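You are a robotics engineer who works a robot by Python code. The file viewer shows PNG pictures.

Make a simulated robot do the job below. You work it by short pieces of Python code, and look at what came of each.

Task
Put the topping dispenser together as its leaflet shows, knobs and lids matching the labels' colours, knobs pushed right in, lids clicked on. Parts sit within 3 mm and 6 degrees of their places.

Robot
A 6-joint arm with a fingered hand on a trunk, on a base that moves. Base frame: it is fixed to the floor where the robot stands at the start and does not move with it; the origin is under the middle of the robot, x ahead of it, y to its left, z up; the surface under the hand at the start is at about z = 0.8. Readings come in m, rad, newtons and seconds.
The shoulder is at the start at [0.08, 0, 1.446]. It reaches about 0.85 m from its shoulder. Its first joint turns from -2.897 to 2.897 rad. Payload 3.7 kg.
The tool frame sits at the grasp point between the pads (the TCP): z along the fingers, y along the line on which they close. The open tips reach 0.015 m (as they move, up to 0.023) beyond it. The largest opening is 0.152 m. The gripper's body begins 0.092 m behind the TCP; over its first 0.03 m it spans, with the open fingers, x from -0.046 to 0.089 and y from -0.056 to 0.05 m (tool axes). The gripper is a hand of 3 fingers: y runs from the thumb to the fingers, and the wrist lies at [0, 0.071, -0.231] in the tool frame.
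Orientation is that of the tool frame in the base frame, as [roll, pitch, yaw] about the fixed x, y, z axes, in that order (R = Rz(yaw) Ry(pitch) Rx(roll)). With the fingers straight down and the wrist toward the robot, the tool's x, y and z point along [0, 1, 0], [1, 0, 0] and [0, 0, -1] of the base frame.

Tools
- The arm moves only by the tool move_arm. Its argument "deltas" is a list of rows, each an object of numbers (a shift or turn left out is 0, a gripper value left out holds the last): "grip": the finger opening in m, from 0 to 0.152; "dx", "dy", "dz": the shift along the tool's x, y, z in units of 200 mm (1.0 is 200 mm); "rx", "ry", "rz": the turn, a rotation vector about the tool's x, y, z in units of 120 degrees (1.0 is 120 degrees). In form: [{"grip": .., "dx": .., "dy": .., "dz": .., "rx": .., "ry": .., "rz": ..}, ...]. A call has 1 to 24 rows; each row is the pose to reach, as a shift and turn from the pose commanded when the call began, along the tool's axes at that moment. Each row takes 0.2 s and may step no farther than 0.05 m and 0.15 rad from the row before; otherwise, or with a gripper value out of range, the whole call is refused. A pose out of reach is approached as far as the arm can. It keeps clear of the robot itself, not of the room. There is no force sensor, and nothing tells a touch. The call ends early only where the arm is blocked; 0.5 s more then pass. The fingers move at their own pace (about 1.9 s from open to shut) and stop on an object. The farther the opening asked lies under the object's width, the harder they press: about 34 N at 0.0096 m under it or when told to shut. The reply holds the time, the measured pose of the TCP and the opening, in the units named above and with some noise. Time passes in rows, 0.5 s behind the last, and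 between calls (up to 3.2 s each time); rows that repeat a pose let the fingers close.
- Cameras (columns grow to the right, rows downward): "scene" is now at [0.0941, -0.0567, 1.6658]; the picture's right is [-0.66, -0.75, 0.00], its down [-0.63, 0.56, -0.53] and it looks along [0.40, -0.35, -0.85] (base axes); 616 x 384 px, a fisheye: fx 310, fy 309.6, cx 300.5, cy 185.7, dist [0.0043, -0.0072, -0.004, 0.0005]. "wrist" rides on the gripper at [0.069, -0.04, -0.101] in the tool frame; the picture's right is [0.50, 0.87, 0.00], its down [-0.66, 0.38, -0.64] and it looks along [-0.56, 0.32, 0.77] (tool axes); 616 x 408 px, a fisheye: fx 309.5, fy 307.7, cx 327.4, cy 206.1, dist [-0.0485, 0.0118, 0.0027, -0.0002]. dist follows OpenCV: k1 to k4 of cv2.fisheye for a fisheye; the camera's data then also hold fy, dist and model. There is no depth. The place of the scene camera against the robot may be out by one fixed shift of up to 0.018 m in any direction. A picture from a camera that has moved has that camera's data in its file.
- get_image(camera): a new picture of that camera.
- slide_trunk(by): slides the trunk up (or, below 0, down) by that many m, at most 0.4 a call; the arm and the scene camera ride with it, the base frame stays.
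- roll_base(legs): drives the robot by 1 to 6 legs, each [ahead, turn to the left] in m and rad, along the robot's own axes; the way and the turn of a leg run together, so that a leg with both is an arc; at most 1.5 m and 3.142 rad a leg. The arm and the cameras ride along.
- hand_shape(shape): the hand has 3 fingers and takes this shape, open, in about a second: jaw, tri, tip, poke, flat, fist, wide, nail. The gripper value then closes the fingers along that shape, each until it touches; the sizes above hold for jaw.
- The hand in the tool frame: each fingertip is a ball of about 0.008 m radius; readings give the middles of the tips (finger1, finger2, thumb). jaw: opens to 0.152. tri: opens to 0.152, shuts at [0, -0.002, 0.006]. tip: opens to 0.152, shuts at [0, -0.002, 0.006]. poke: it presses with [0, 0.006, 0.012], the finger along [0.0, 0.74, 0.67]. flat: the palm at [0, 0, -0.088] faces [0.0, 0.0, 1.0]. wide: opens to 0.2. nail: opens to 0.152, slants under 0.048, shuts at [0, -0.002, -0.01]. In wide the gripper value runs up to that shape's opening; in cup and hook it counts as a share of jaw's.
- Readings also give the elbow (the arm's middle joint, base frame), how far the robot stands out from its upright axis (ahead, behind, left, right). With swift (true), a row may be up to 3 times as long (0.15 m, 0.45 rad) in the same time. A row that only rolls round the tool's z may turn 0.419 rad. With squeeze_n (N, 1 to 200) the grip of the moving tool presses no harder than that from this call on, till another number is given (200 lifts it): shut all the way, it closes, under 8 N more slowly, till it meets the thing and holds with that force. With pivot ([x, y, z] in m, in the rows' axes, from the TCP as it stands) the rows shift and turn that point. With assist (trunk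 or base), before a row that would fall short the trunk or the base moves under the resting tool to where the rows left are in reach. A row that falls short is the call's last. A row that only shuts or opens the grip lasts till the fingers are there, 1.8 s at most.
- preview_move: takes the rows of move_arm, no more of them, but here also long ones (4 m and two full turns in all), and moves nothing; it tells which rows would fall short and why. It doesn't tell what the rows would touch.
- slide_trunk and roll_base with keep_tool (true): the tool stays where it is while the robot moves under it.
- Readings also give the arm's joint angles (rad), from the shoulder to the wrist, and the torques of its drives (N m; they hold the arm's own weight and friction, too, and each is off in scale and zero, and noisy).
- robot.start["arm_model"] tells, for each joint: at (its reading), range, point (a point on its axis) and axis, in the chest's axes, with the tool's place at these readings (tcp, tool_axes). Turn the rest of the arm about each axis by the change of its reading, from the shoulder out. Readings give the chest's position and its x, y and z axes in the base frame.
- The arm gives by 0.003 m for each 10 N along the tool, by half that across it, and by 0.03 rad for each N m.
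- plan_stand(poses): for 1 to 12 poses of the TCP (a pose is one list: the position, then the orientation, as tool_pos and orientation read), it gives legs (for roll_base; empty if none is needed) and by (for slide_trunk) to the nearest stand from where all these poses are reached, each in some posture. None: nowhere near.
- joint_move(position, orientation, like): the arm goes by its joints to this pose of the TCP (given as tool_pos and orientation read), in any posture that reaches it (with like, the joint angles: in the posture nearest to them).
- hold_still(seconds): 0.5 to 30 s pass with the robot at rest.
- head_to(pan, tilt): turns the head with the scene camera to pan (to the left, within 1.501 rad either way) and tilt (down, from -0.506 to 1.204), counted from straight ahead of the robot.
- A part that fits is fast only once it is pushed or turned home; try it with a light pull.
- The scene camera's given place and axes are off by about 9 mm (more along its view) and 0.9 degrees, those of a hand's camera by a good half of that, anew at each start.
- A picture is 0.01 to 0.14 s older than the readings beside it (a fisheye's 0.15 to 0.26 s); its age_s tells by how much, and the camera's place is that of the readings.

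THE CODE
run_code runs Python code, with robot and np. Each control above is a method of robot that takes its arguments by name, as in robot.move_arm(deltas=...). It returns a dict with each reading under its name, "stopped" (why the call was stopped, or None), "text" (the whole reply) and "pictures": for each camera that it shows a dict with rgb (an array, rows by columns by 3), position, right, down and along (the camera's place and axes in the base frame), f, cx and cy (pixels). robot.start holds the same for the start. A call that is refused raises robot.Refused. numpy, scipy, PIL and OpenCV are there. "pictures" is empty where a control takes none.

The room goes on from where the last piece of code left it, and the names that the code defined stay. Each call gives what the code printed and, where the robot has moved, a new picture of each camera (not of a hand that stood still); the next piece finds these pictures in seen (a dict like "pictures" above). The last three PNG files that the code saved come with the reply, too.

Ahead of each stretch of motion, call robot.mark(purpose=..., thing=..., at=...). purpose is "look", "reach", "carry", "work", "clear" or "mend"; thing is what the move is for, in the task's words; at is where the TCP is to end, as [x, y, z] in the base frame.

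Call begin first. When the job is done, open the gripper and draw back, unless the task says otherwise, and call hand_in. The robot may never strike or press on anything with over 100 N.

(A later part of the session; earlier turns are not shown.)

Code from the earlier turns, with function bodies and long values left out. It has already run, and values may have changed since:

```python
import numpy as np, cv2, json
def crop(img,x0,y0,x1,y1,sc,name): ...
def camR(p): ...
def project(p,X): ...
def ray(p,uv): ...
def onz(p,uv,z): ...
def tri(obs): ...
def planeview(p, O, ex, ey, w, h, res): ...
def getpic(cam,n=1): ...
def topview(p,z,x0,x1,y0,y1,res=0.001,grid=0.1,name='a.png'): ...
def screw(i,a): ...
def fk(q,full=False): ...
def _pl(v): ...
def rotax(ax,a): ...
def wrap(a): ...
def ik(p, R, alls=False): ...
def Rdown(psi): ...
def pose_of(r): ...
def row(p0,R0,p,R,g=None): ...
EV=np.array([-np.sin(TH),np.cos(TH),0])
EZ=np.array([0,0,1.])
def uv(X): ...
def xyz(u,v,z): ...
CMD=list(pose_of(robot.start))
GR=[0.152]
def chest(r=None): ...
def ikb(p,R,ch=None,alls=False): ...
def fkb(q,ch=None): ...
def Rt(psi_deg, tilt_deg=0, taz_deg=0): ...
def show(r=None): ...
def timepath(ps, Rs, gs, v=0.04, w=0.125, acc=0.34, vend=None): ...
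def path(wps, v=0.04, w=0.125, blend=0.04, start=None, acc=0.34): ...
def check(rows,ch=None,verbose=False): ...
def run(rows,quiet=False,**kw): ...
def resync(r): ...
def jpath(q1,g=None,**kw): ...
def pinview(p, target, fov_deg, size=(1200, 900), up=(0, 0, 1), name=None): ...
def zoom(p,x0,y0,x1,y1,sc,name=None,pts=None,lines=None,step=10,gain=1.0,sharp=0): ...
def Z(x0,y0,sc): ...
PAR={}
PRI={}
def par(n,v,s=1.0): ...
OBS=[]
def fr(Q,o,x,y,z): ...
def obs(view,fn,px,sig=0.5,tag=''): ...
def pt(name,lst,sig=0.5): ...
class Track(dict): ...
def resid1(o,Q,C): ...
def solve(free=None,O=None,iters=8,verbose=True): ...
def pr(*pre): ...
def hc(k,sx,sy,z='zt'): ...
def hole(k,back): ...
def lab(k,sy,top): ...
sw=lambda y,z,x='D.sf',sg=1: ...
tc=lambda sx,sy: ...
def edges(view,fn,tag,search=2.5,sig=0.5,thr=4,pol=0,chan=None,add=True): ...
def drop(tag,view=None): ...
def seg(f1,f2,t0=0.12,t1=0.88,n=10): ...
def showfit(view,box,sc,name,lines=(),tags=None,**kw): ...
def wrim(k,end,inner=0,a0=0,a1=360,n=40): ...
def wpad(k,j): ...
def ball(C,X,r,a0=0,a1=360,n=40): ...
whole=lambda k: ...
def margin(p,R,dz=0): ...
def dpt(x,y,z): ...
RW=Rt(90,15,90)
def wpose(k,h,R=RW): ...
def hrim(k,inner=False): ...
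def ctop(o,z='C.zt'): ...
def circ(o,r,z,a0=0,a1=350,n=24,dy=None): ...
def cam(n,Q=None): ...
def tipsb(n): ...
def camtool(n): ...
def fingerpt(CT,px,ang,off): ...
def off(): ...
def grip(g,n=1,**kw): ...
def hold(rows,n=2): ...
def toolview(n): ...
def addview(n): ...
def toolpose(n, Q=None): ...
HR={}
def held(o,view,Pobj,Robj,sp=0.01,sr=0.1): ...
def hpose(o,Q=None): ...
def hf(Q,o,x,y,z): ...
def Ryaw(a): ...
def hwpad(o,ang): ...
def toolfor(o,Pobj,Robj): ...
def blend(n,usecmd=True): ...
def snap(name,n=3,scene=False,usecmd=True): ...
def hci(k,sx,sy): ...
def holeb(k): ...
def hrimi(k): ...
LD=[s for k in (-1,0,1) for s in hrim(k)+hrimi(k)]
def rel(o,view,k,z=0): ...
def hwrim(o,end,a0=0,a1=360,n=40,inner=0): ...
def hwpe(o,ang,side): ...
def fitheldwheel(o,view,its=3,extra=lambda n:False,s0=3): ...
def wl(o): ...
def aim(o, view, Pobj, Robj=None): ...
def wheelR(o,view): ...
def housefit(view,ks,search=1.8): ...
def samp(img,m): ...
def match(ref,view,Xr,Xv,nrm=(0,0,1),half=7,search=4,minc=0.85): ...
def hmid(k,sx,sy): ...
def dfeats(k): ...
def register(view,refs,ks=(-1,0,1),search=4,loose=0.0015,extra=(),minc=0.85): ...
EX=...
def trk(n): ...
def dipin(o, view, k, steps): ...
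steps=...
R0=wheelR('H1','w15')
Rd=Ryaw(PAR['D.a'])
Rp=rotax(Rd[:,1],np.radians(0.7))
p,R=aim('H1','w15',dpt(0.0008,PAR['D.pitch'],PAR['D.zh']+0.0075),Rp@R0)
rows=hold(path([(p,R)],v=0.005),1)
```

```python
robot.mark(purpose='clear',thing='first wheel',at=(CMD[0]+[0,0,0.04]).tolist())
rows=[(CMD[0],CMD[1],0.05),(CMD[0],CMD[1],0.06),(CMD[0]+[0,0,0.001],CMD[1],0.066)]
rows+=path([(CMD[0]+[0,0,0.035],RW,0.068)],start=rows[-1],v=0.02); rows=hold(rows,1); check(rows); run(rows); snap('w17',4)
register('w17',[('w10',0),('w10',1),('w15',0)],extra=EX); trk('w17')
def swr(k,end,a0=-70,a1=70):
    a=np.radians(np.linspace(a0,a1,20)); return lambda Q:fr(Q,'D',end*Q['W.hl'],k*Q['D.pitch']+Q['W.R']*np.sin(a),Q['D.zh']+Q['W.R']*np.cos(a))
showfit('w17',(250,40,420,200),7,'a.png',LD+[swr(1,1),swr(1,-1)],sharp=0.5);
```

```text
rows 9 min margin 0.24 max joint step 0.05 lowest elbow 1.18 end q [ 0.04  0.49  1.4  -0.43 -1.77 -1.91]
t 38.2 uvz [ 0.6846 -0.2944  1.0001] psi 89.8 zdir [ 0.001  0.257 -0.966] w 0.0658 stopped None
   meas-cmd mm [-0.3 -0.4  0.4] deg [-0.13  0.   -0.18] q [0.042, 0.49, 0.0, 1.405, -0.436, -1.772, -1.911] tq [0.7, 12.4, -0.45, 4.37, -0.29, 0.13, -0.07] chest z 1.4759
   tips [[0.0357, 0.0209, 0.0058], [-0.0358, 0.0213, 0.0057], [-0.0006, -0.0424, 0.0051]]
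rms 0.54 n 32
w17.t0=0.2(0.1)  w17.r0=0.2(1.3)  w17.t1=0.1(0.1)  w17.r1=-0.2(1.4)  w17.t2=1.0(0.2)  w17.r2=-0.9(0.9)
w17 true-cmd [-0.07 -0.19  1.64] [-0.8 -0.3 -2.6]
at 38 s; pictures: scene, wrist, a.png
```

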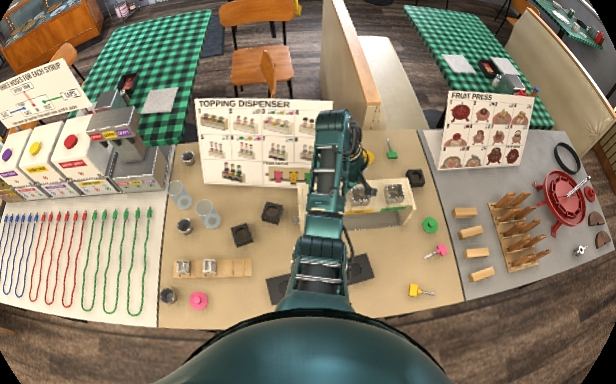

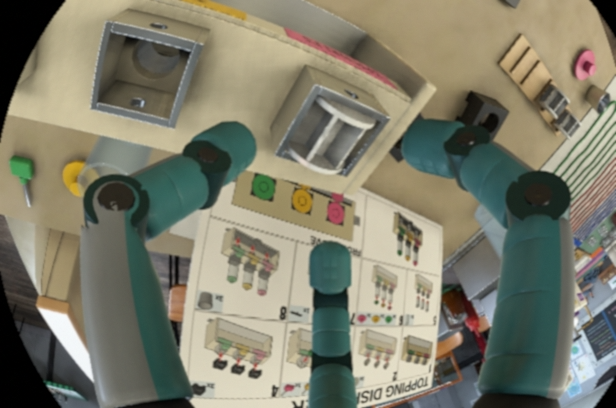

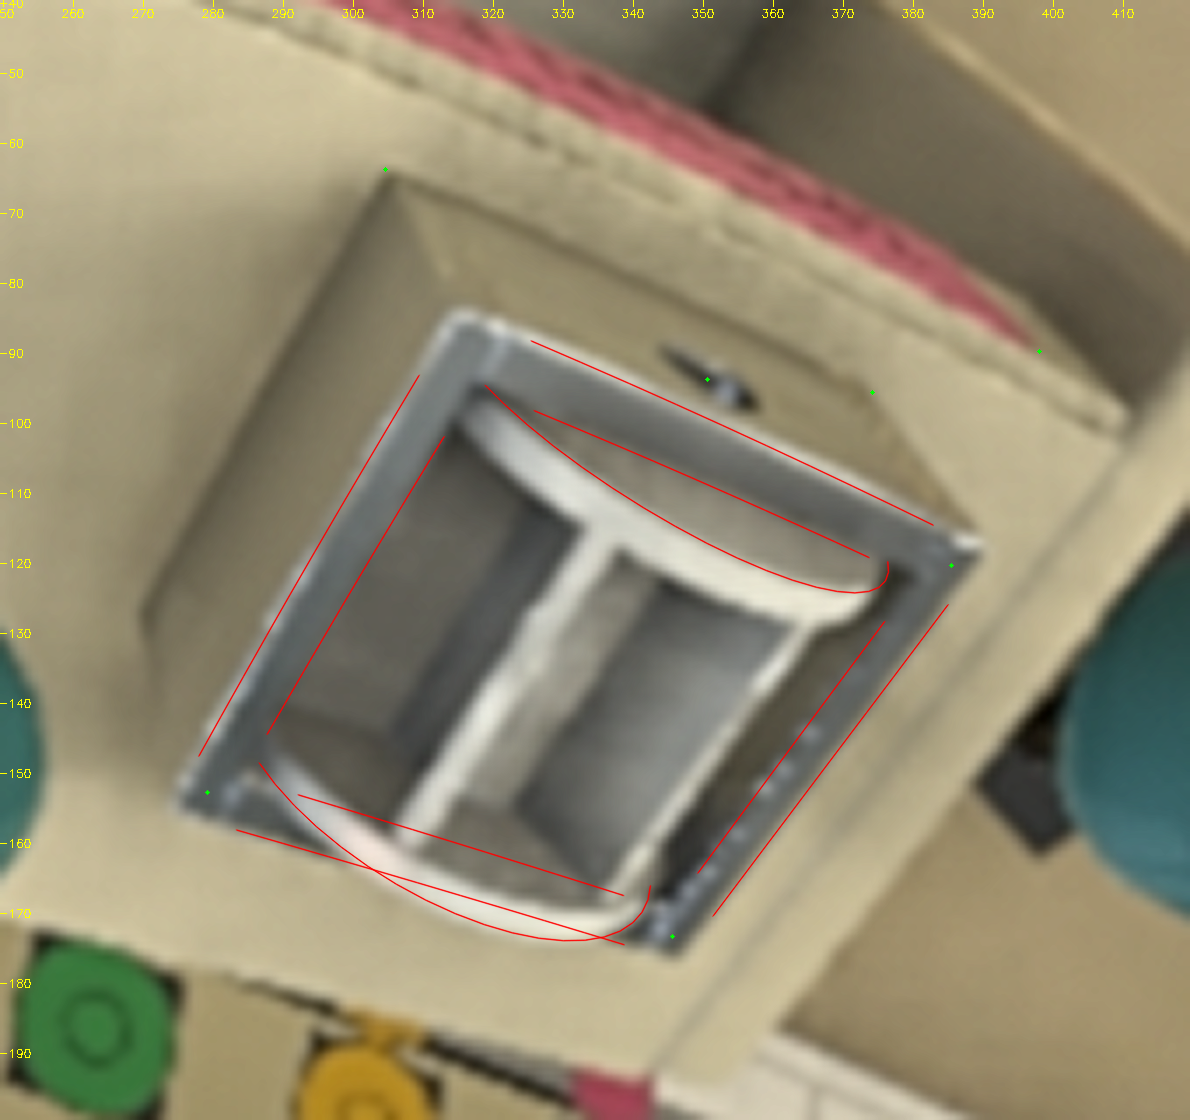

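```python
def pickwheel(k,name):
    o=xyz(0.0004,0.0002,-0.001); tgt=wpose(k,0.0135)-o
    rows=path([(xyz(0.59,-0.12,0.985),Rt(103,15,70),0.068),(tgt+[0,0,0.05],Rt(93,15,88),0.068),(tgt,RW,0.068,0.022)],blend=[0.06,0.018])
    if not check(rows): return False
    robot.mark(purpose='reach',thing=name,at=tgt.tolist()); run(hold(rows,1),quiet=True)
    grip(0.038,squeeze_n=15); return True
def carrywheel(k,kh,name,view,H):
    t,Rh=hpose('H0'); Rf=rotax(EV,np.radians(3))@RW; tgt=dpt(0,kh*PAR['D.pitch'],PAR['D.zt']+0.028)-Rf@t
    rows=path([(CMD[0]+[0,0,0.045],Rt(93,15,88),None,0.025),(xyz(0.585,-0.1,0.985),Rt(103,15,70)),(tgt+xyz(-0.012,0.06,0.028),Rt(94,15,85)),(tgt+[0,0,0.012],Rf),(tgt,Rf,None,0.015)],blend=[0.02,0.06,0.04,0.008])
    if not check(rows): return False
    robot.mark(purpose='carry',thing=name,at=tgt.tolist()); run(hold(rows,2)); snap(view,4)
    P,R=toolpose(view); held(H,view,P+R@t,R@Rh); fitheldwheel(H,view,4,s0=3); pr(H+'.')
    register(view,[('w10',0),('w10',1),('w17',0)],ks=[x for x in (kh-1,kh) if x>=-1]); rel(H,view,kh,PAR['D.zh']); trk(view)
    showfit(view,(70,0,440,250),4,'a.png',LD,sharp=0.5); showfit('t_'+view,(280,90,420,250),6,'b.png',wl(H)); return True
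HR['H0']=HR['H1'].copy()
for i,x in enumerate((-0.0006,0.0088,0.0182)): PAR[f'H0.t{i}']=x; PAR[f'H0.r{i}']=0
if pickwheel(2,'second wheel'): carrywheel(2,0,'second wheel','w18','H2')
```

```text
rows 15 min margin 0.10 max joint step 0.14 lowest elbow 1.14 end q [-0.87  0.27  1.17 -0.34 -1.72 -0.89]
t 43.0 uvz [0.5407 0.0508 0.8471] psi 90.1 zdir [-0.     0.259 -0.966] w 0.0402 stopped None
   meas-cmd mm [1.2 0.6 0.7] deg [-0.01 -0.    0.11] q [-0.874, 0.283, 0.0, 1.15, -0.337, -1.712, -0.887] tq [0.24, 9.01, -0.15, 3.55, -0.29, -0.16, -0.05] chest z 1.476
   tips [[0.0253, 0.0146, 0.0063], [-0.0254, 0.0152, 0.0072], [0.0003, -0.0268, 0.0049]]
rows 18 min margin 0.10 max joint step 0.20 lowest elbow 1.14 end q [ 0.25  0.64  1.12 -0.42 -1.61 -2.06]
t 47.4 uvz [ 0.6806 -0.3994  0.9962] psi 88.9 zdir [-0.048  0.26  -0.964] w 0.0394 stopped None
   meas-cmd mm [-1.8 -0.  -0.1] deg [ 0.05 -0.08 -0.29] q [0.248, 0.634, 0.0, 1.131, -0.415, -1.613, -2.059] tq [0.15, 14.17, -0.35, 4.76, -0.35, 0.1, -0.09] chest z 1.4759
   tips [[0.0239, 0.0143, 0.0066], [-0.0242, 0.0134, 0.0063], [0.0001, -0.0281, 0.0063]]
rms 0.9 n 79
H2.t0=-0.5(0.2)  H2.r0=2.2(6.8)  H2.t1=9.2(0.1)  H2.r1=9.2(3.7)  H2.t2=19.2(0.3)  H2.r2=16.4(4.3)
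rms 0.37 n 24
w18.t0=-1.6(0.1)  w18.r0=0.3(1.4)  w18.t1=-0.2(0.1)  w18.r1=-0.1(1.4)  w18.t2=0.2(0.2)  w18.r2=-1.7(1.1)
rel mm [-2.3  0.1 36.5] deg [0.13 3.42 0.86]
w18 true-cmd [-2.27 -0.47  0.14] [ 0.3 -1.1 -5.2]
at 47 s; pictures: scene, wrist, a.png, b.png
```

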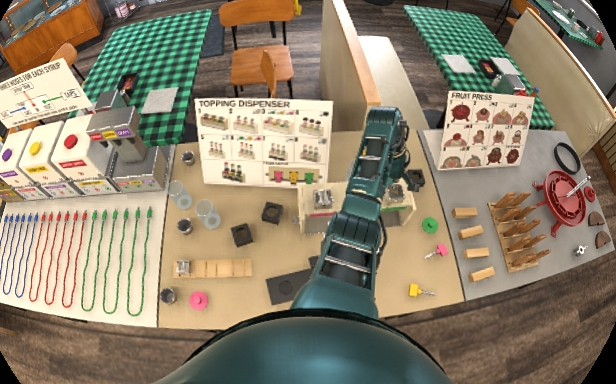

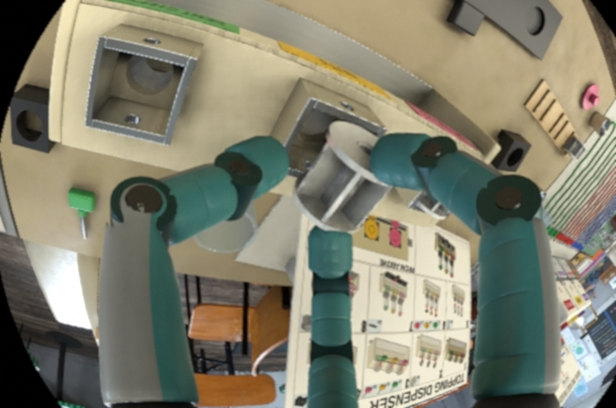

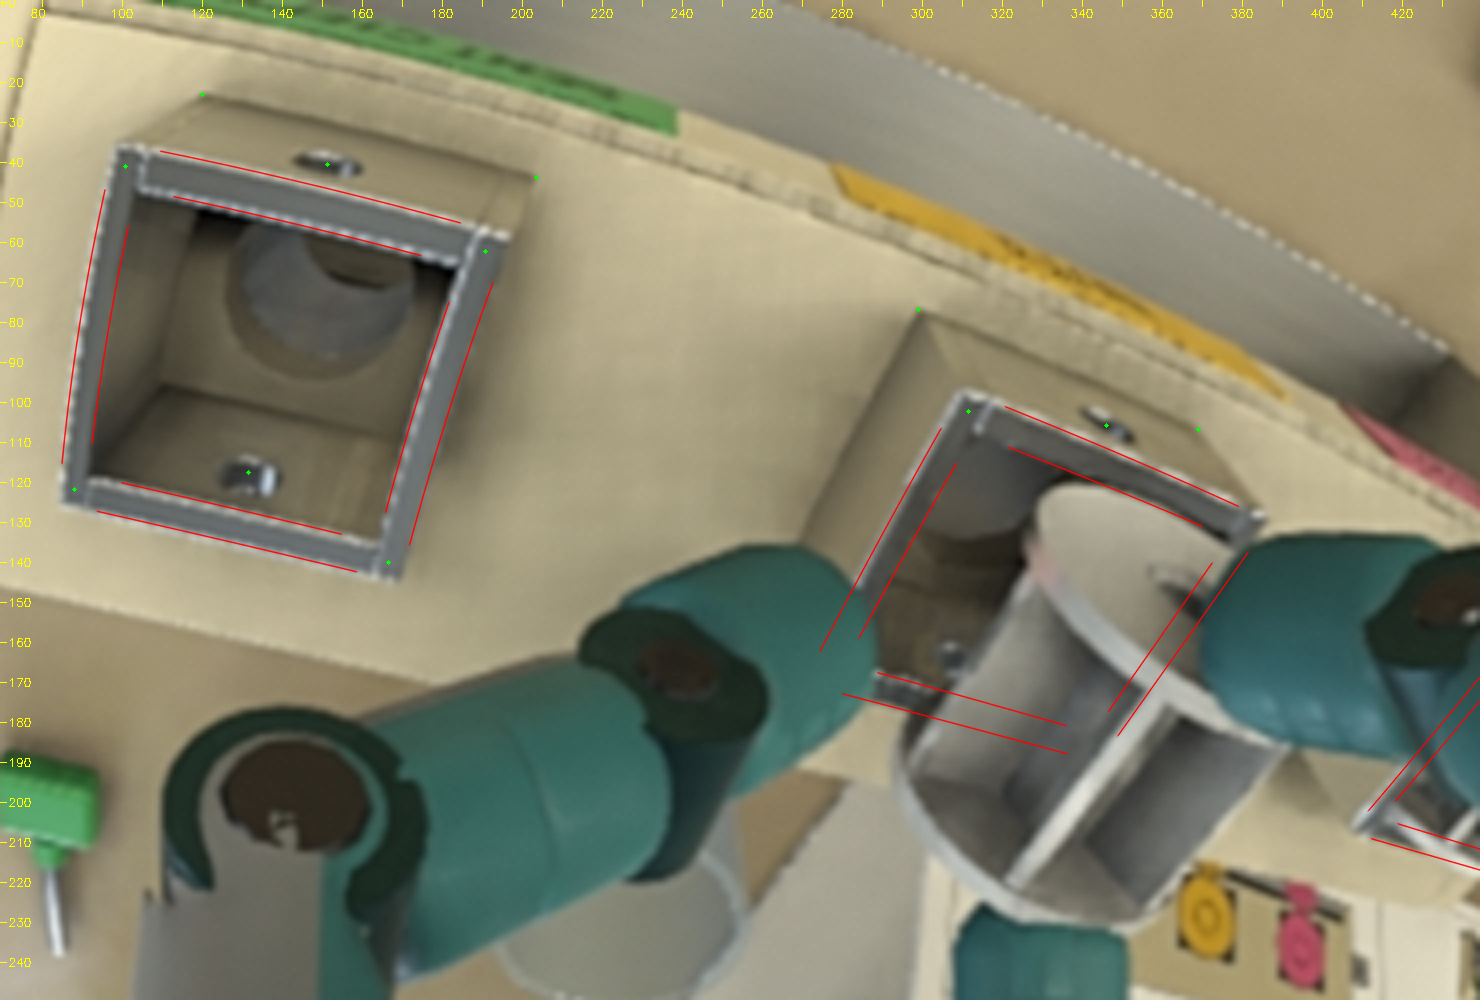

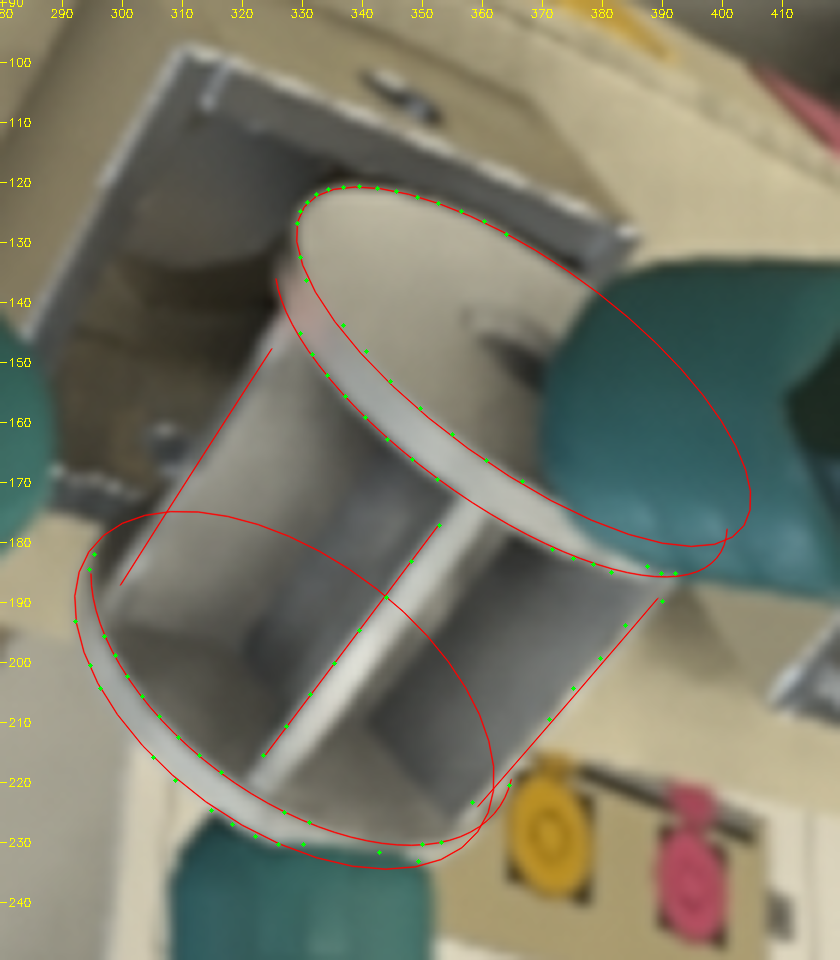

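```python
steps=[(-0.004,0.004,4.5),(-0.0035,0.002,5.5),(-0.003,0.0,6),(-0.003,-0.0015,6),(-0.0025,-0.002,6)]
rows=hold(dipin('H2','w18',0,steps),2); check(rows)
robot.mark(purpose='carry',thing='second wheel',at=rows[-1][0].tolist())
run(rows); snap('w19',4)
def backgap(o,view,k):
    P,R=toolpose(view); t,Rh=hpose(o); Rd=Ryaw(PAR['D.a']); c=P+R@t; ax=(R@Rh)[:,0]; dn=-EZ+ax*(ax@EZ); dn/=np.linalg.norm(dn)
    for e_,nm in ((1,'back'),(-1,'front')): print(nm,'disk bottom from wall/rim',np.round((c+e_*ax*PAR['W.hl']+dn*PAR['W.R']-dpt(e_*(PAR['D.ha']-PAR['D.tu']),k*PAR['D.pitch'],PAR['D.zt']))@Rd*1000,1))
fitheldwheel('H2','w19',3,s0=2); register('w19',[('w10',0),('w10',1),('w18',0),('w18',-1)],ks=(-1,0)); rel('H2','w19',0,PAR['D.zh']); trk('w19'); pr('H2'); backgap('H2','w19',0)
showfit('w19',(250,60,440,250),6,'a.png',LD,sharp=0.5);
```

```text
rows 7 min margin 0.40 max joint step 0.05 lowest elbow 1.23 end q [ 0.24  0.69  0.99 -0.44 -1.58 -2.03]
t 49.3 uvz [ 0.6854 -0.3991  0.9875] psi 87.7 zdir [-0.087  0.256 -0.963] w 0.0407 stopped None
   meas-cmd mm [ 0.   0.5 -1.4] deg [-0.2  -0.19 -0.04] q [0.234, 0.684, 0.0, 1.004, -0.44, -1.587, -2.026] tq [0.31, 15.36, -0.54, 4.78, -0.39, 0.02, -0.11] chest z 1.4759
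   tips [[0.0239, 0.0143, 0.0066], [-0.0232, 0.0129, 0.0056], [0.0001, -0.0281, 0.0063]]
rms 0.82 n 80
rms 0.4 n 24
w19.t0=-1.6(0.1)  w19.r0=0.0(1.4)  w19.t1=-0.7(0.1)  w19.r1=0.1(1.4)  w19.t2=0.3(0.2)  w19.r2=0.1(1.0)
rel mm [ 0.6 -1.  29.4] deg [-1.12  6.53 -1.06]
w19 true-cmd [-1.2  -0.88 -0.06] [-2.3 -2.1 -0.4]
H2.t0=0.1(0.2)  H2.r0=-16.0(6.7)  H2.t1=8.8(0.1)  H2.r1=19.2(3.7)  H2.t2=18.5(0.3)  H2.r2=-7.5(4.4)
back disk bottom from wall/rim [-2.2 -1.3 -1.8]
front disk bottom from wall/rim [-1.2 -0.6  2.4]
at 49 s; pictures: scene, wrist, a.png
```

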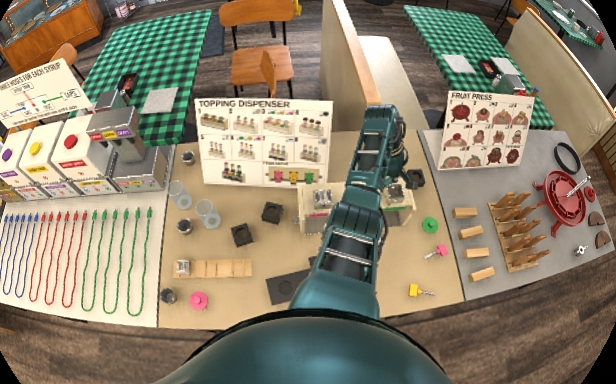

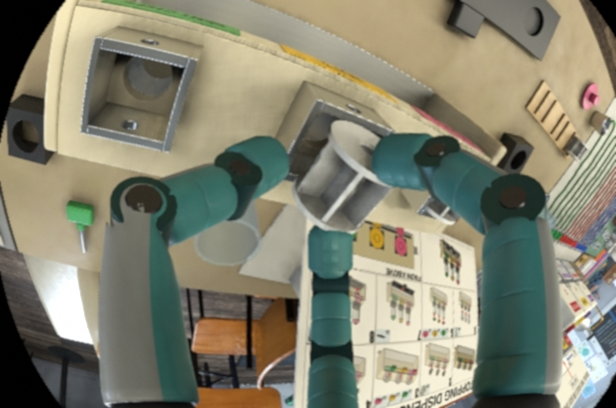

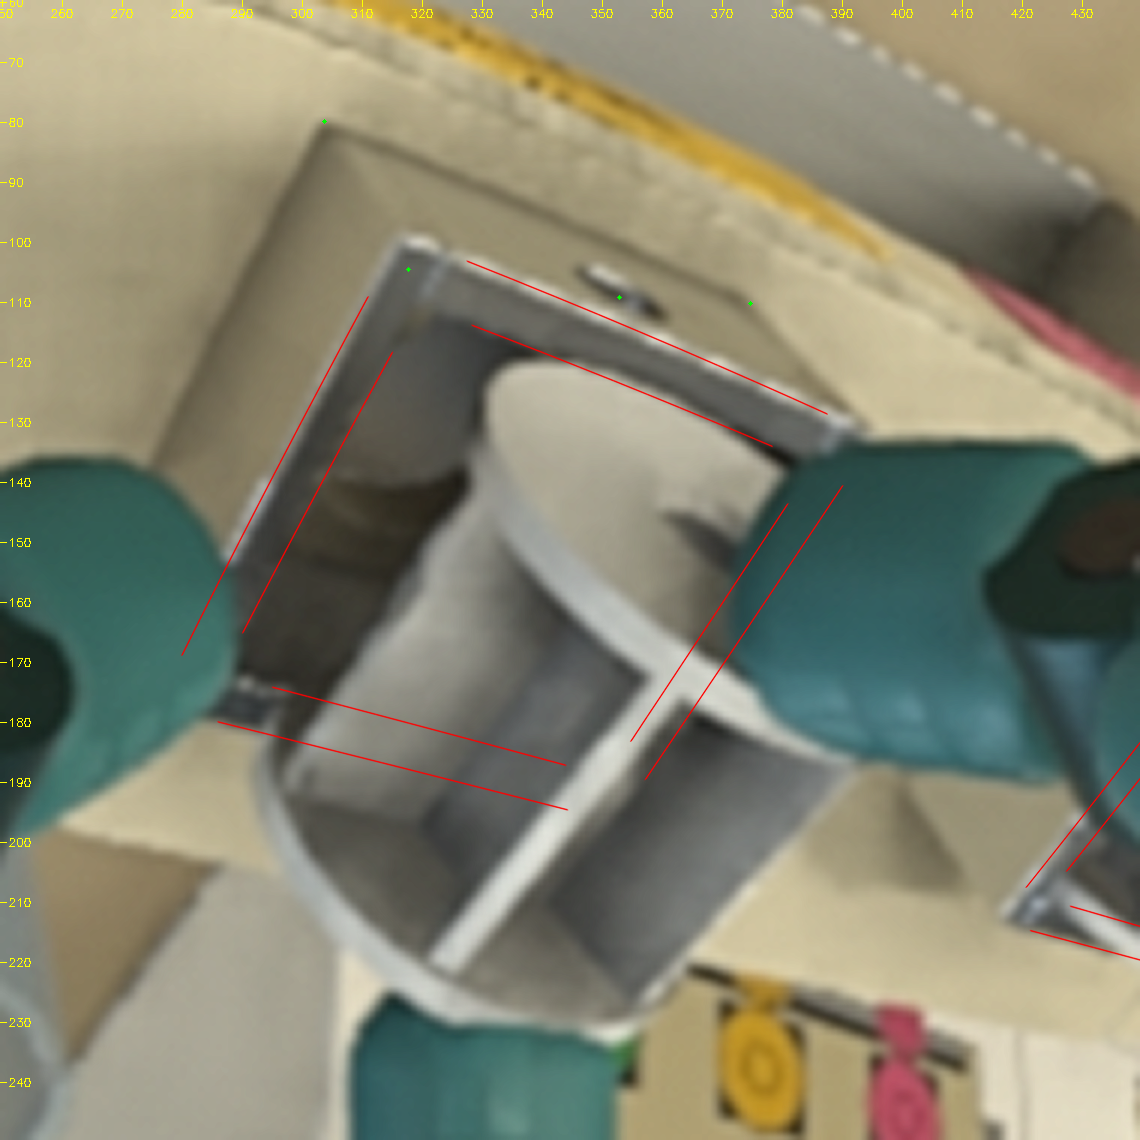

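```python
steps=[(-0.001,-0.002,6.5),(0.0005,-0.0022,6.5),(0.0006,-0.0035,6),(0.0005,-0.005,5),(0.0003,-0.007,3.5),(0.0001,-0.009,2),(-0.0001,-0.012,1),(-0.0002,-0.015,0.5)]
rows=hold(dipin('H2','w19',0,steps),1); check(rows)
run(rows); snap('w20',3)
register('w20',[('w19',0),('w19',-1),('w16',0),('w16',1)],ks=(-1,0)); rel('H2','w20',0,PAR['D.zh']); trk('w20')
showfit('w20',(250,60,440,250),6,'a.png',LD,sharp=0.5);
```

```text
rows 9 min margin 0.43 max joint step 0.04 lowest elbow 1.21 end q [ 0.26  0.59  1.13 -0.39 -1.51 -2.03]
t 51.6 uvz [ 0.683  -0.3992  0.9738] psi 90.2 zdir [ 0.003  0.256 -0.967] w 0.0401 stopped None
   meas-cmd mm [-0.8 -0.6 -0.1] deg [-0.12  0.19 -0.15] q [0.253, 0.592, 0.0, 1.124, -0.394, -1.518, -2.032] tq [-0.47, 14.9, 0.0, 4.93, -0.23, 0.6, 0.1] chest z 1.4757
   tips [[0.0239, 0.0143, 0.0066], [-0.0242, 0.014, 0.0061], [0.0001, -0.0281, 0.0063]]
rms 0.39 n 24
w20.t0=-0.9(0.1)  w20.r0=0.2(1.3)  w20.t1=-1.0(0.1)  w20.r1=0.0(1.4)  w20.t2=-0.0(0.2)  w20.r2=-1.5(1.0)
rel mm [ 0.8 -0.  14.2] deg [-1.1   0.75 -0.15]
w20 true-cmd [-0.74 -0.9  -0.23] [-1.7  2.  -3.4]
at 52 s; pictures: scene, wrist, a.png
```

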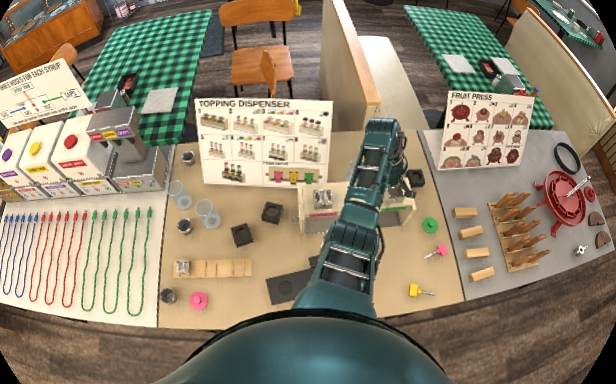

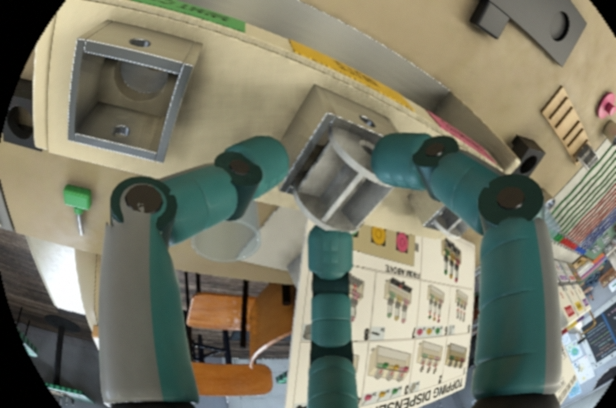

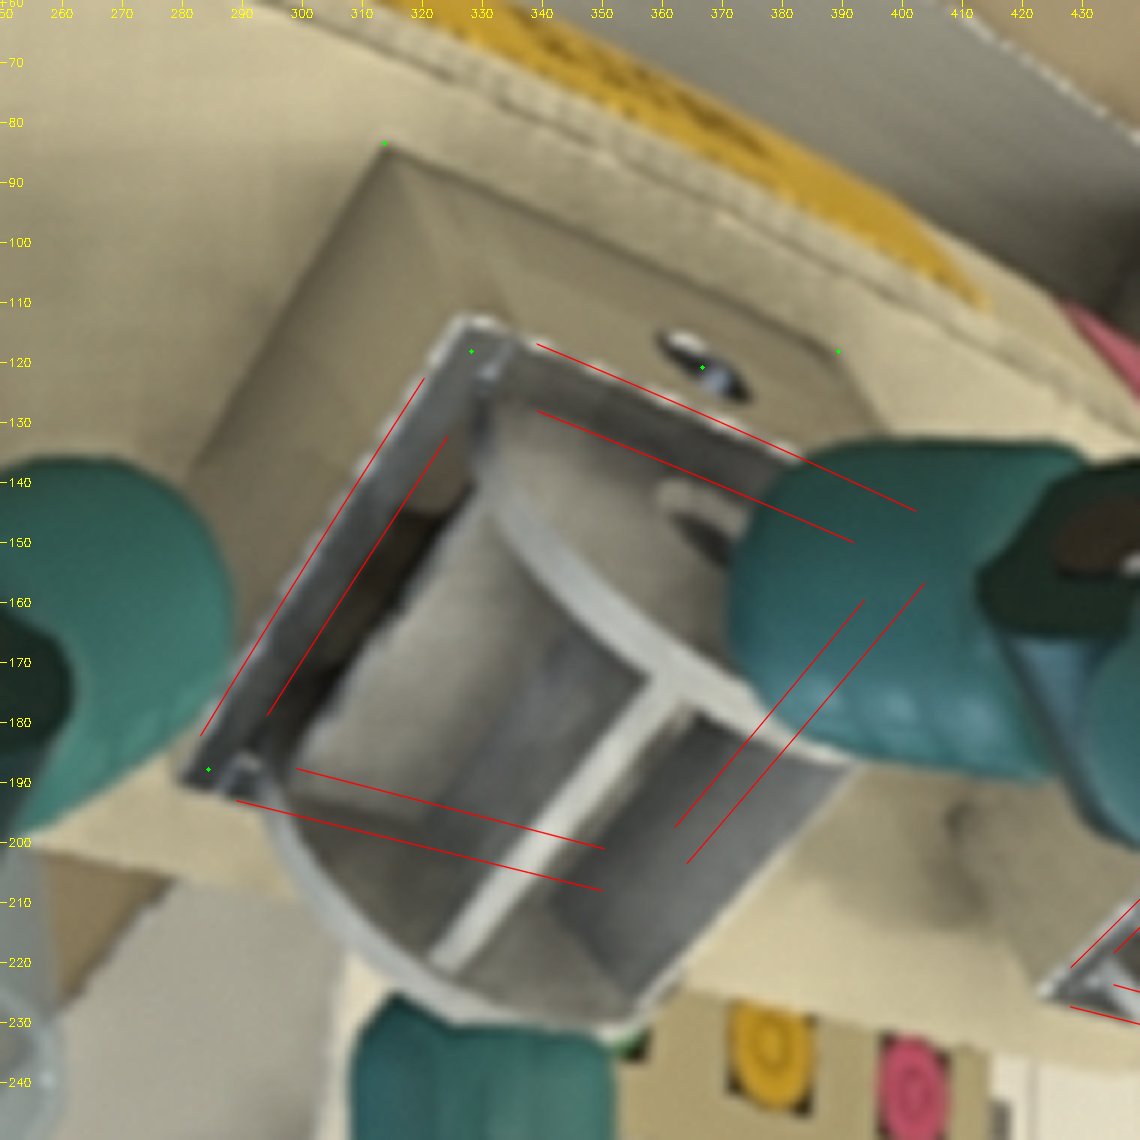

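```python
def release_wheel(name,dz,Rup=None):
    p=CMD[0]+[0,0,-dz]
    rows=hold(path([(p,CMD[1])],v=0.005),1); run(rows,quiet=True)
    robot.mark(purpose='clear',thing=name,at=(CMD[0]+[0,0,0.035]).tolist())
    rows=[(CMD[0],CMD[1],0.05),(CMD[0],CMD[1],0.06),(CMD[0]+[0,0,0.001],CMD[1],0.066)]
    rows+=path([(CMD[0]+[0,0,0.035],RW if Rup is None else Rup,0.068)],start=rows[-1],v=0.02); check(rows); run(rows)
release_wheel('second wheel',0.0085); snap('w21',4)
register('w21',[('w17',0),('w17',1),('w18',-1)],ks=(-1,0),loose=0.003,search=6); trk('w21')
showfit('w21',(250,40,420,200),7,'a.png',LD+[swr(0,1),swr(0,-1)],sharp=0.5);
for dz in (0,-0.02,-0.04):
    print(dz,[round(margin(xyz(0.683,-0.506,z),rotax(EV,np.radians(pt_))@RW,dz),2) for z,pt_ in ((1.0,3),(0.987,6),(0.974,0),(0.965,0))],[round(margin(wpose(1,h_),RW,dz),2) for h_ in (0.012,0.05)])
```

```text
rows 8 min margin 0.40 max joint step 0.04 lowest elbow 1.21 end q [ 0.25  0.6   1.2  -0.39 -1.61 -2.06]
t 55.4 uvz [ 0.6841 -0.3974  1.0002] psi 90.1 zdir [ 0.005  0.254 -0.967] w 0.0662 stopped None
   meas-cmd mm [ 0.2  1.1 -0.2] deg [-0.3  -0.29  0.05] q [0.251, 0.597, 0.0, 1.213, -0.394, -1.604, -2.065] tq [0.63, 14.48, -0.37, 4.25, -0.24, 0.03, -0.14] chest z 1.4757
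   tips [[0.0359, 0.0211, 0.0058], [-0.036, 0.0207, 0.0064], [-0.0003, -0.0422, 0.0058]]
rms 0.66 n 32
w21.t0=-1.1(0.1)  w21.r0=-0.7(1.3)  w21.t1=0.2(0.1)  w21.r1=0.2(1.4)  w21.t2=-3.5(0.2)  w21.r2=1.3(0.9)
w21 true-cmd [-0.55  0.55 -3.74] [-4.8 -3.5  2.1]
0 [np.float64(0.37), -9, np.float64(0.34), np.float64(0.25)] [np.float64(0.42), np.float64(0.23)]
-0.02 [np.float64(0.49), np.float64(0.19), np.float64(0.48), np.float64(0.42)] [np.float64(0.31), np.float64(0.14)]
-0.04 [np.float64(0.53), np.float64(0.37), np.float64(0.58), np.float64(0.54)] [np.float64(0.22), np.float64(0.06)]
at 55 s; pictures: scene, wrist, a.png
```

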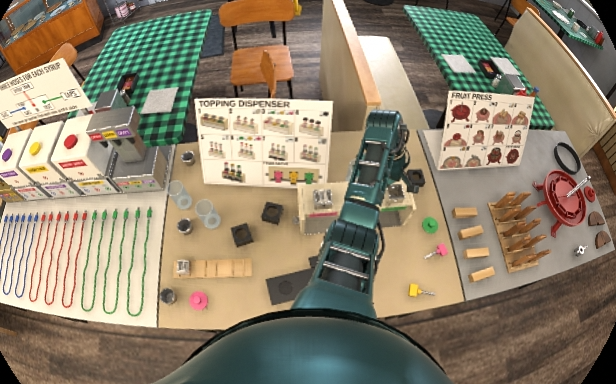

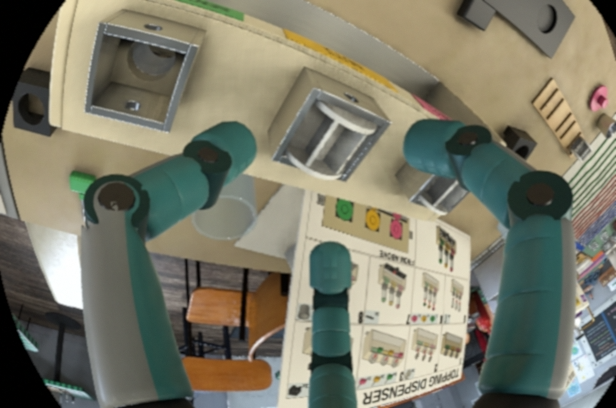

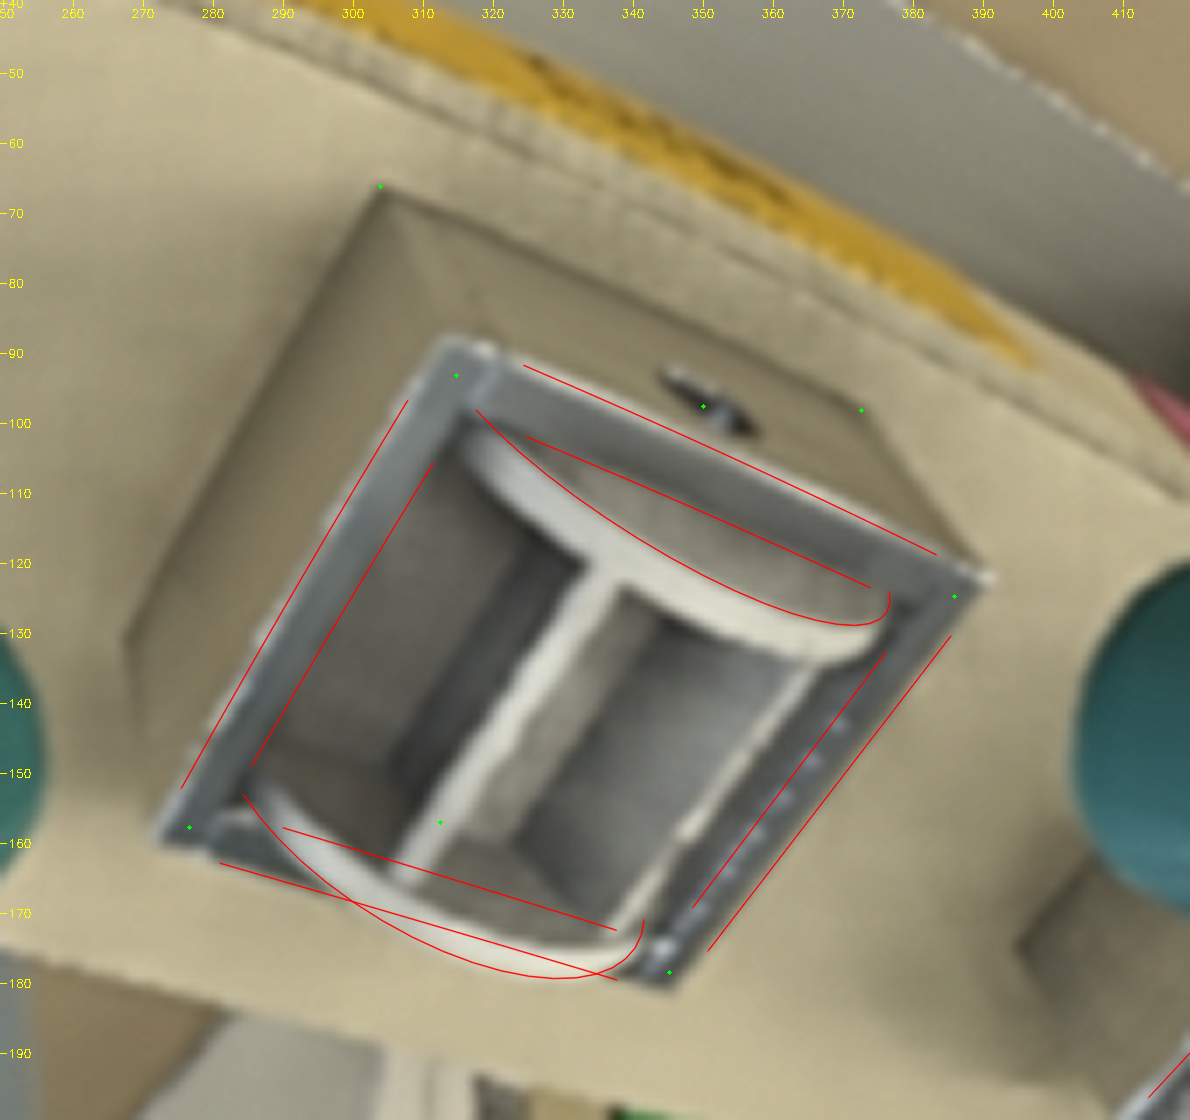

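```python
tgt=wpose(1,0.0125)-xyz(0.0008,0.0004,0.0)
rows=path([(xyz(0.60,-0.14,0.995),Rt(103,15,70),0.068),(tgt+[0,0,0.05],Rt(93,15,88),0.068),(tgt,RW,0.068,0.022)],blend=[0.06,0.018])
if check(rows):
    robot.mark(purpose='reach',thing='third wheel',at=tgt.tolist()); run(hold(rows,1),quiet=True); grip(0.038,squeeze_n=15)
    t,Rh=hpose('H0'); Rf=rotax(EV,np.radians(-4))@RW; tgt=dpt(0.001,-PAR['D.pitch'],PAR['D.zt']+0.028)-Rf@t
    rows=path([(CMD[0]+[0,0,0.045],Rt(93,15,88),None,0.025),(xyz(0.575,-0.1,0.985),Rt(103,15,70)),(tgt+xyz(-0.015,0.07,0.03),Rt(94,15,80)),(tgt+[0,0,0.012],Rf),(tgt,Rf,None,0.015)],blend=[0.02,0.06,0.04,0.008])
    if check(rows):
        robot.mark(purpose='carry',thing='third wheel',at=tgt.tolist()); run(hold(rows,2)); view='w22'; H='H3'; snap(view,4)
        P,R=toolpose(view); held(H,view,P+R@t,R@Rh); fitheldwheel(H,view,4,s0=3); pr(H+'.')
        register(view,[('w10',1),('w18',0),('w21',0)],ks=[-1],search=6); rel(H,view,-1,PAR['D.zh']); trk(view); backgap(H,view,-1)
        showfit(view,(230,30,440,250),5,'a.png',LD,sharp=0.5); showfit('t_'+view,(280,90,420,250),6,'b.png',wl(H))
```

```text
rows 20 min margin 0.07 max joint step 0.18 lowest elbow 1.14 end q [-1.03  0.53  0.73 -0.29 -1.59 -0.69]
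t 61.4 uvz [0.5401 0.1372 0.8439] psi 89.8 zdir [ 0.002  0.255 -0.967] w 0.0396 stopped None
   meas-cmd mm [ 0.5  1.4 -0.5] deg [-0.24 -0.06 -0.23] q [-1.026, 0.536, 0.0, 0.721, -0.288, -1.592, -0.681] tq [0.32, 11.82, -0.02, 3.35, -0.33, -0.29, -0.1] chest z 1.4757
   tips [[0.0247, 0.0155, 0.0066], [-0.0248, 0.0149, 0.0061], [-0.0005, -0.0266, 0.0051]]
rows 23 min margin 0.07 max joint step 0.22 lowest elbow 1.14 end q [ 0.46  0.75  0.89 -0.31 -1.34 -2.17]
t 67.6 uvz [ 0.6785 -0.5067  0.9945] psi 90.9 zdir [ 0.071  0.258 -0.963] w 0.0394 stopped None
   meas-cmd mm [-2.1 -1.4 -1.7] deg [-0.01 -0.18 -0.18] q [0.461, 0.75, 0.0, 0.897, -0.314, -1.332, -2.173] tq [0.25, 15.76, -0.47, 4.95, -0.22, 0.19, -0.1] chest z 1.4756
   tips [[0.0245, 0.0139, 0.0059], [-0.0244, 0.0144, 0.0054], [0.0001, -0.027, 0.006]]
rms 0.67 n 85
H3.t0=-0.3(0.2)  H3.r0=6.1(6.7)  H3.t1=8.7(0.1)  H3.r1=-1.6(3.6)  H3.t2=17.5(0.2)  H3.r2=-9.2(4.5)
rms 0.43 n 8
w22.t0=-0.9(0.5)  w22.r0=0.0(1.5)  w22.t1=-2.9(0.4)  w22.r1=0.0(1.5)  w22.t2=-0.3(0.9)  w22.r2=0.1(1.5)
rel mm [-1.  -4.1 36.3] deg [ 0.37 -4.27 -0.47]
w22 true-cmd [-1.77 -3.81 -1.47] [-0.1 -2.4 -3. ]
back disk bottom from wall/rim [ 0.  -4.3  8.4]
front disk bottom from wall/rim [ 0.9 -4.   5.7]
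at 68 s; pictures: scene, wrist, a.png, b.png
```

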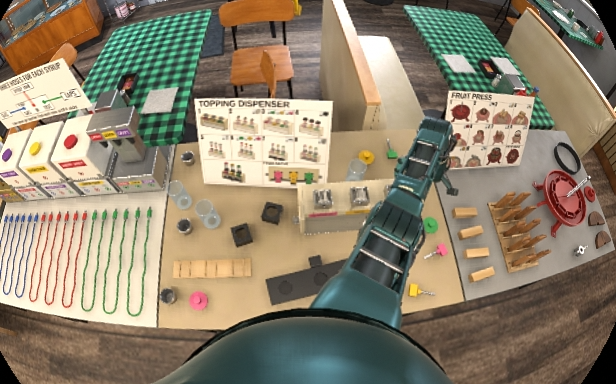

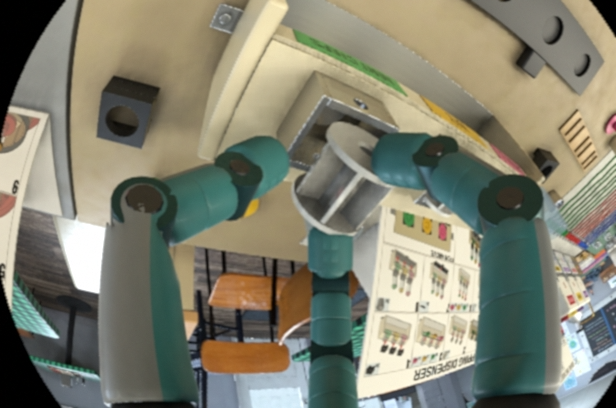

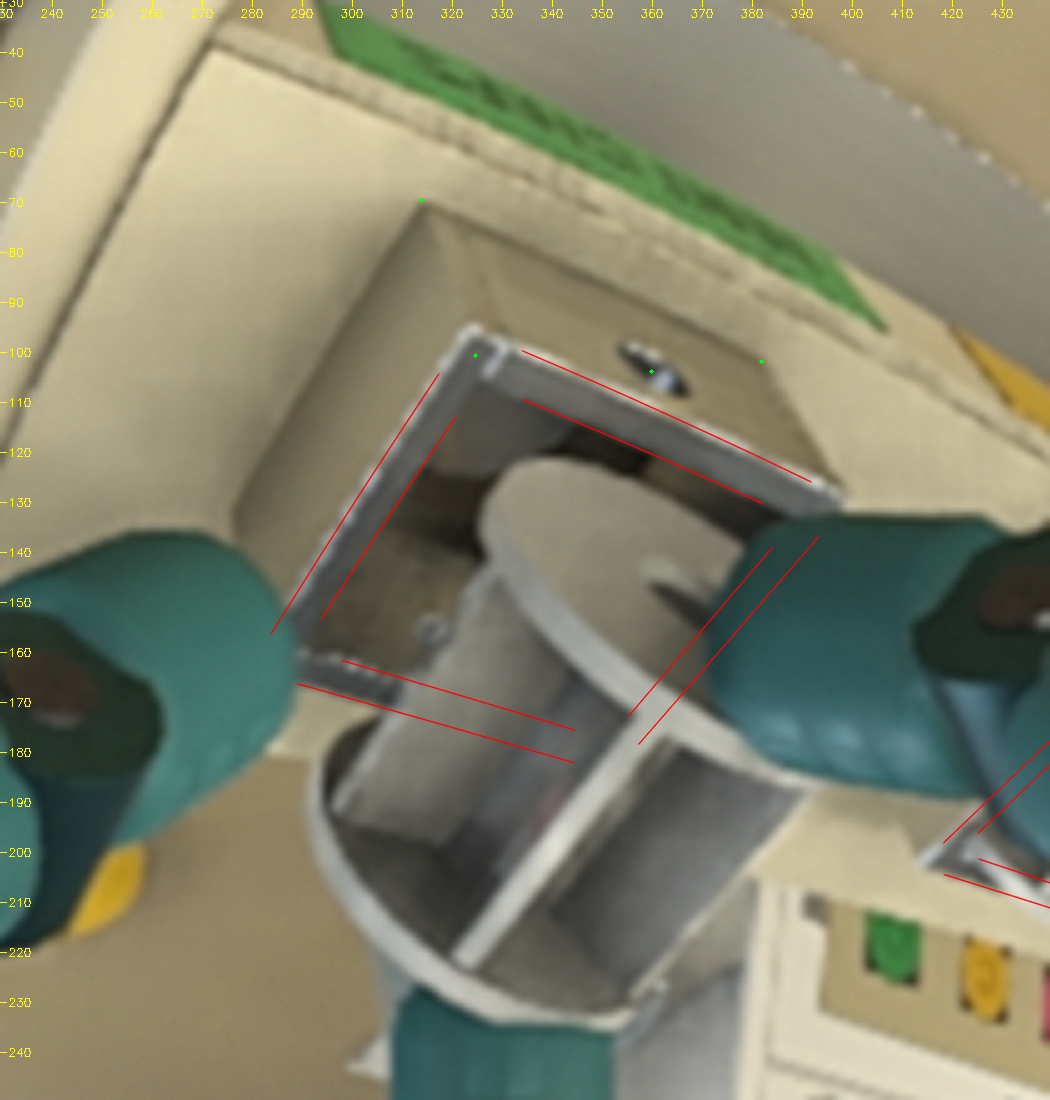

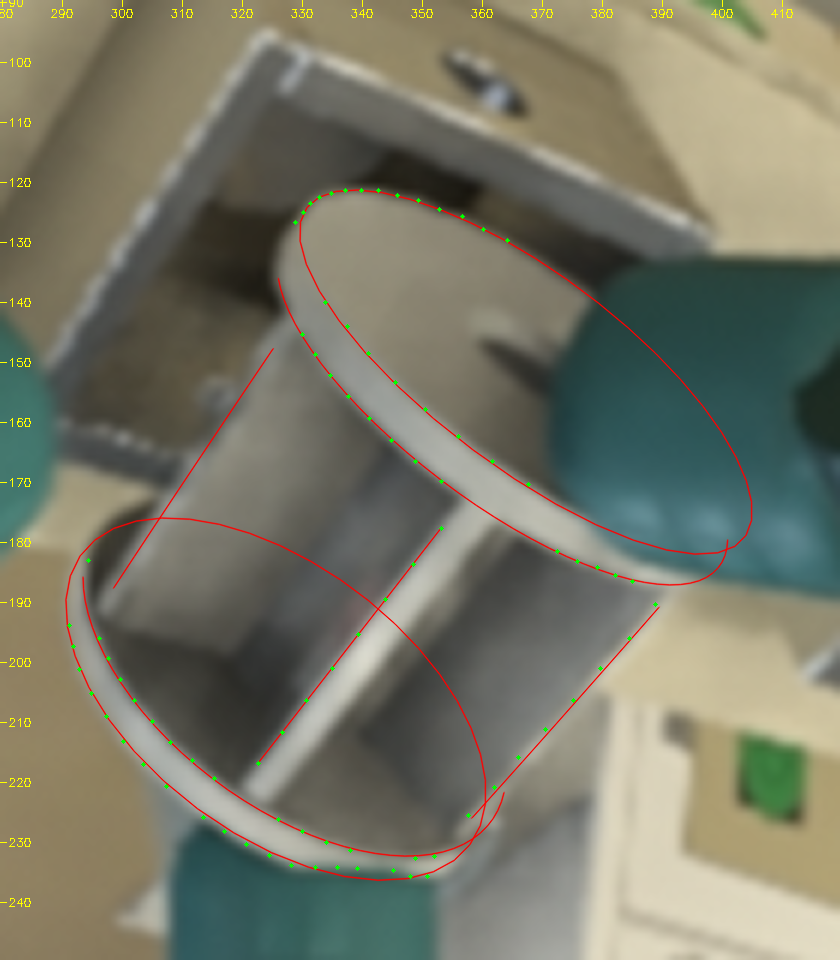

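```python
a=Z(230,30,5)
for fn,px in [(lab(-1,-1,1),a(335,52)),(lab(-1,1,1),a(890,335)),(hc(0,1,-1),a(920,862)),(hc(-1,1,-1,'zd'),a(229,523)),(hc(-1,-1,1),a(848,497))]: obs('w22',fn,px,0.6,'D')
a=Z(70,0,4)
for fn,px in [(lab(-1,1,1),a(679,137)),(lab(0,-1,1),a(848,197)),(lab(0,1,1),a(1292,405))]: obs('w18',fn,px,0.6,'D')
drop('Ce'); PAR['CA.a']+=np.pi/2; PRI['CA.a']=(PAR['CA.a'],1)
for vw,os_ in (('w2',('CA','CB')),('w3',('CA','CB')),('w4',('CB',)),('w6',('CB',)),('w10',('CB',))):
    for o in os_:
        for s in ctop(o): edges(vw,s,'Ce',search=2.5)
for vw in ('w4','w6'): edges(vw,circ('CB','C.rh','C.zt',-100,100),'Ce'); edges(vw,ctop('CB','zT')[0],'Ce',search=3)
edges('w0',circ('CB','C.rh','C.zt'),'Ce'); edges('w10',circ('CB','C.rh','C.zt'),'Ce')
for n in ('w11','w12','w13','w14','w15','w16','w17','w18','w19','w20','w22'):
    for i in range(3): PRI[f'{n}.t{i}']=(0,0.0008)
def solveall(): solve(None,[o for o in OBS if not o['view'].startswith('t_')])
solveall(); pr('wt','wr','W.','D.','zT','C')
for n in ('w10','w11','w12','w14','w17','w18','w19','w20','w22'): trk(n)
fitheldwheel('H3','w22',2,s0=2); rel('H3','w22',-1,PAR['D.zh']); backgap('H3','w22',-1); pr('w22.')
```

```text
rms 0.64 n 1339
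  off w3 De [-2.2 -2.1 -2.2]
  off w22 D [ 0.1 -2.2]
wt0=-2.6(0.8)  wt1=-1.1(1.0)  wt2=2.6(1.4)
wr0=-8.5(1.2)  wr1=0.5(1.4)  wr2=10.4(1.2)
W.R=20.1(0.2)  W.hl=18.2(0.1)  W.t=3.0(0.5)  W.z=828.0(1.3)  W.pt=0.9(0.5)  W.Rp=19.5(0.0)
D.u=681.8(1.0)  D.v=-385.2(1.0)  D.a=-8.3(1.6)  D.pitch=105.1(0.2)  D.ha=23.2(0.1)  D.hb=24.4(0.1)  D.zt=951.9(1.2)  D.zd=923.3(1.2)  D.zh=942.8(1.2)  D.t=4.7(0.4)  D.lf=-33.6(0.1)  D.lw=40.1(0.1)  D.lz1=919.0(1.2)  D.lz0=897.0(1.3)  D.sf=-49.8(0.2)  D.so=168.1(0.4)  D.si=157.7(0.5)  D.sb=58.1(1.4)  D.zs=920.0(0.0)  D.tu=4.8(0.1)  D.tv=4.1(0.1)
zT=802.3(1.3)
C.ha=27.8(0.1)  C.hb=26.9(0.1)  C.zt=833.9(1.3)  C.rh=18.1(0.1)  CA.u=708.5(0.7)  CA.v=-131.2(0.9)  CA.a=1211.3(9.6)  CB.u=640.3(0.7)  CB.v=-33.5(0.8)  CB.a=271.0(4.3)
w10 true-cmd [-0.91 -0.48 -0.54] [ 0.6  1.2 -2.5]
w11 true-cmd [ 0.32  0.79 -0.95] [ 1.  -2.7 -5.5]
w12 true-cmd [-0.29  0.47 -1.15] [ 0.2 -3.9 -5.5]
w14 true-cmd [-0.62  1.15 -0.92] [ 0.9 -4.2 -5.2]
w17 true-cmd [ 0.17 -0.05  1.38] [-1.2 -0.5 -1.9]
w18 true-cmd [-1.85  0.47 -0.04] [-0.  -1.  -4.4]
w19 true-cmd [-0.72  0.07 -0.22] [-2.6 -2.   0.1]
w20 true-cmd [-0.43  0.09 -0.19] [-2.2  1.9 -2.7]
w22 true-cmd [-1.49 -2.12 -1.35] [-0.2 -2.3 -3.3]
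rms 0.9 n 70
  off t_w22 H3 [-1.9 -1.1 -0.9 -1.5 -1.5]
rel mm [-1.6 -4.2 37.4] deg [ 2.87 -4.49  0.47]
back disk bottom from wall/rim [-0.3 -4.   9.7]
front disk bottom from wall/rim [ 0.3 -4.3  6.8]
w22.t0=-0.1(0.4)  w22.r0=-0.1(1.4)  w22.t1=-1.4(0.5)  w22.r1=0.1(1.5)  w22.t2=-0.2(0.5)  w22.r2=-0.1(1.4)
at 68 s; pictures: none, as the robot has not moved
```

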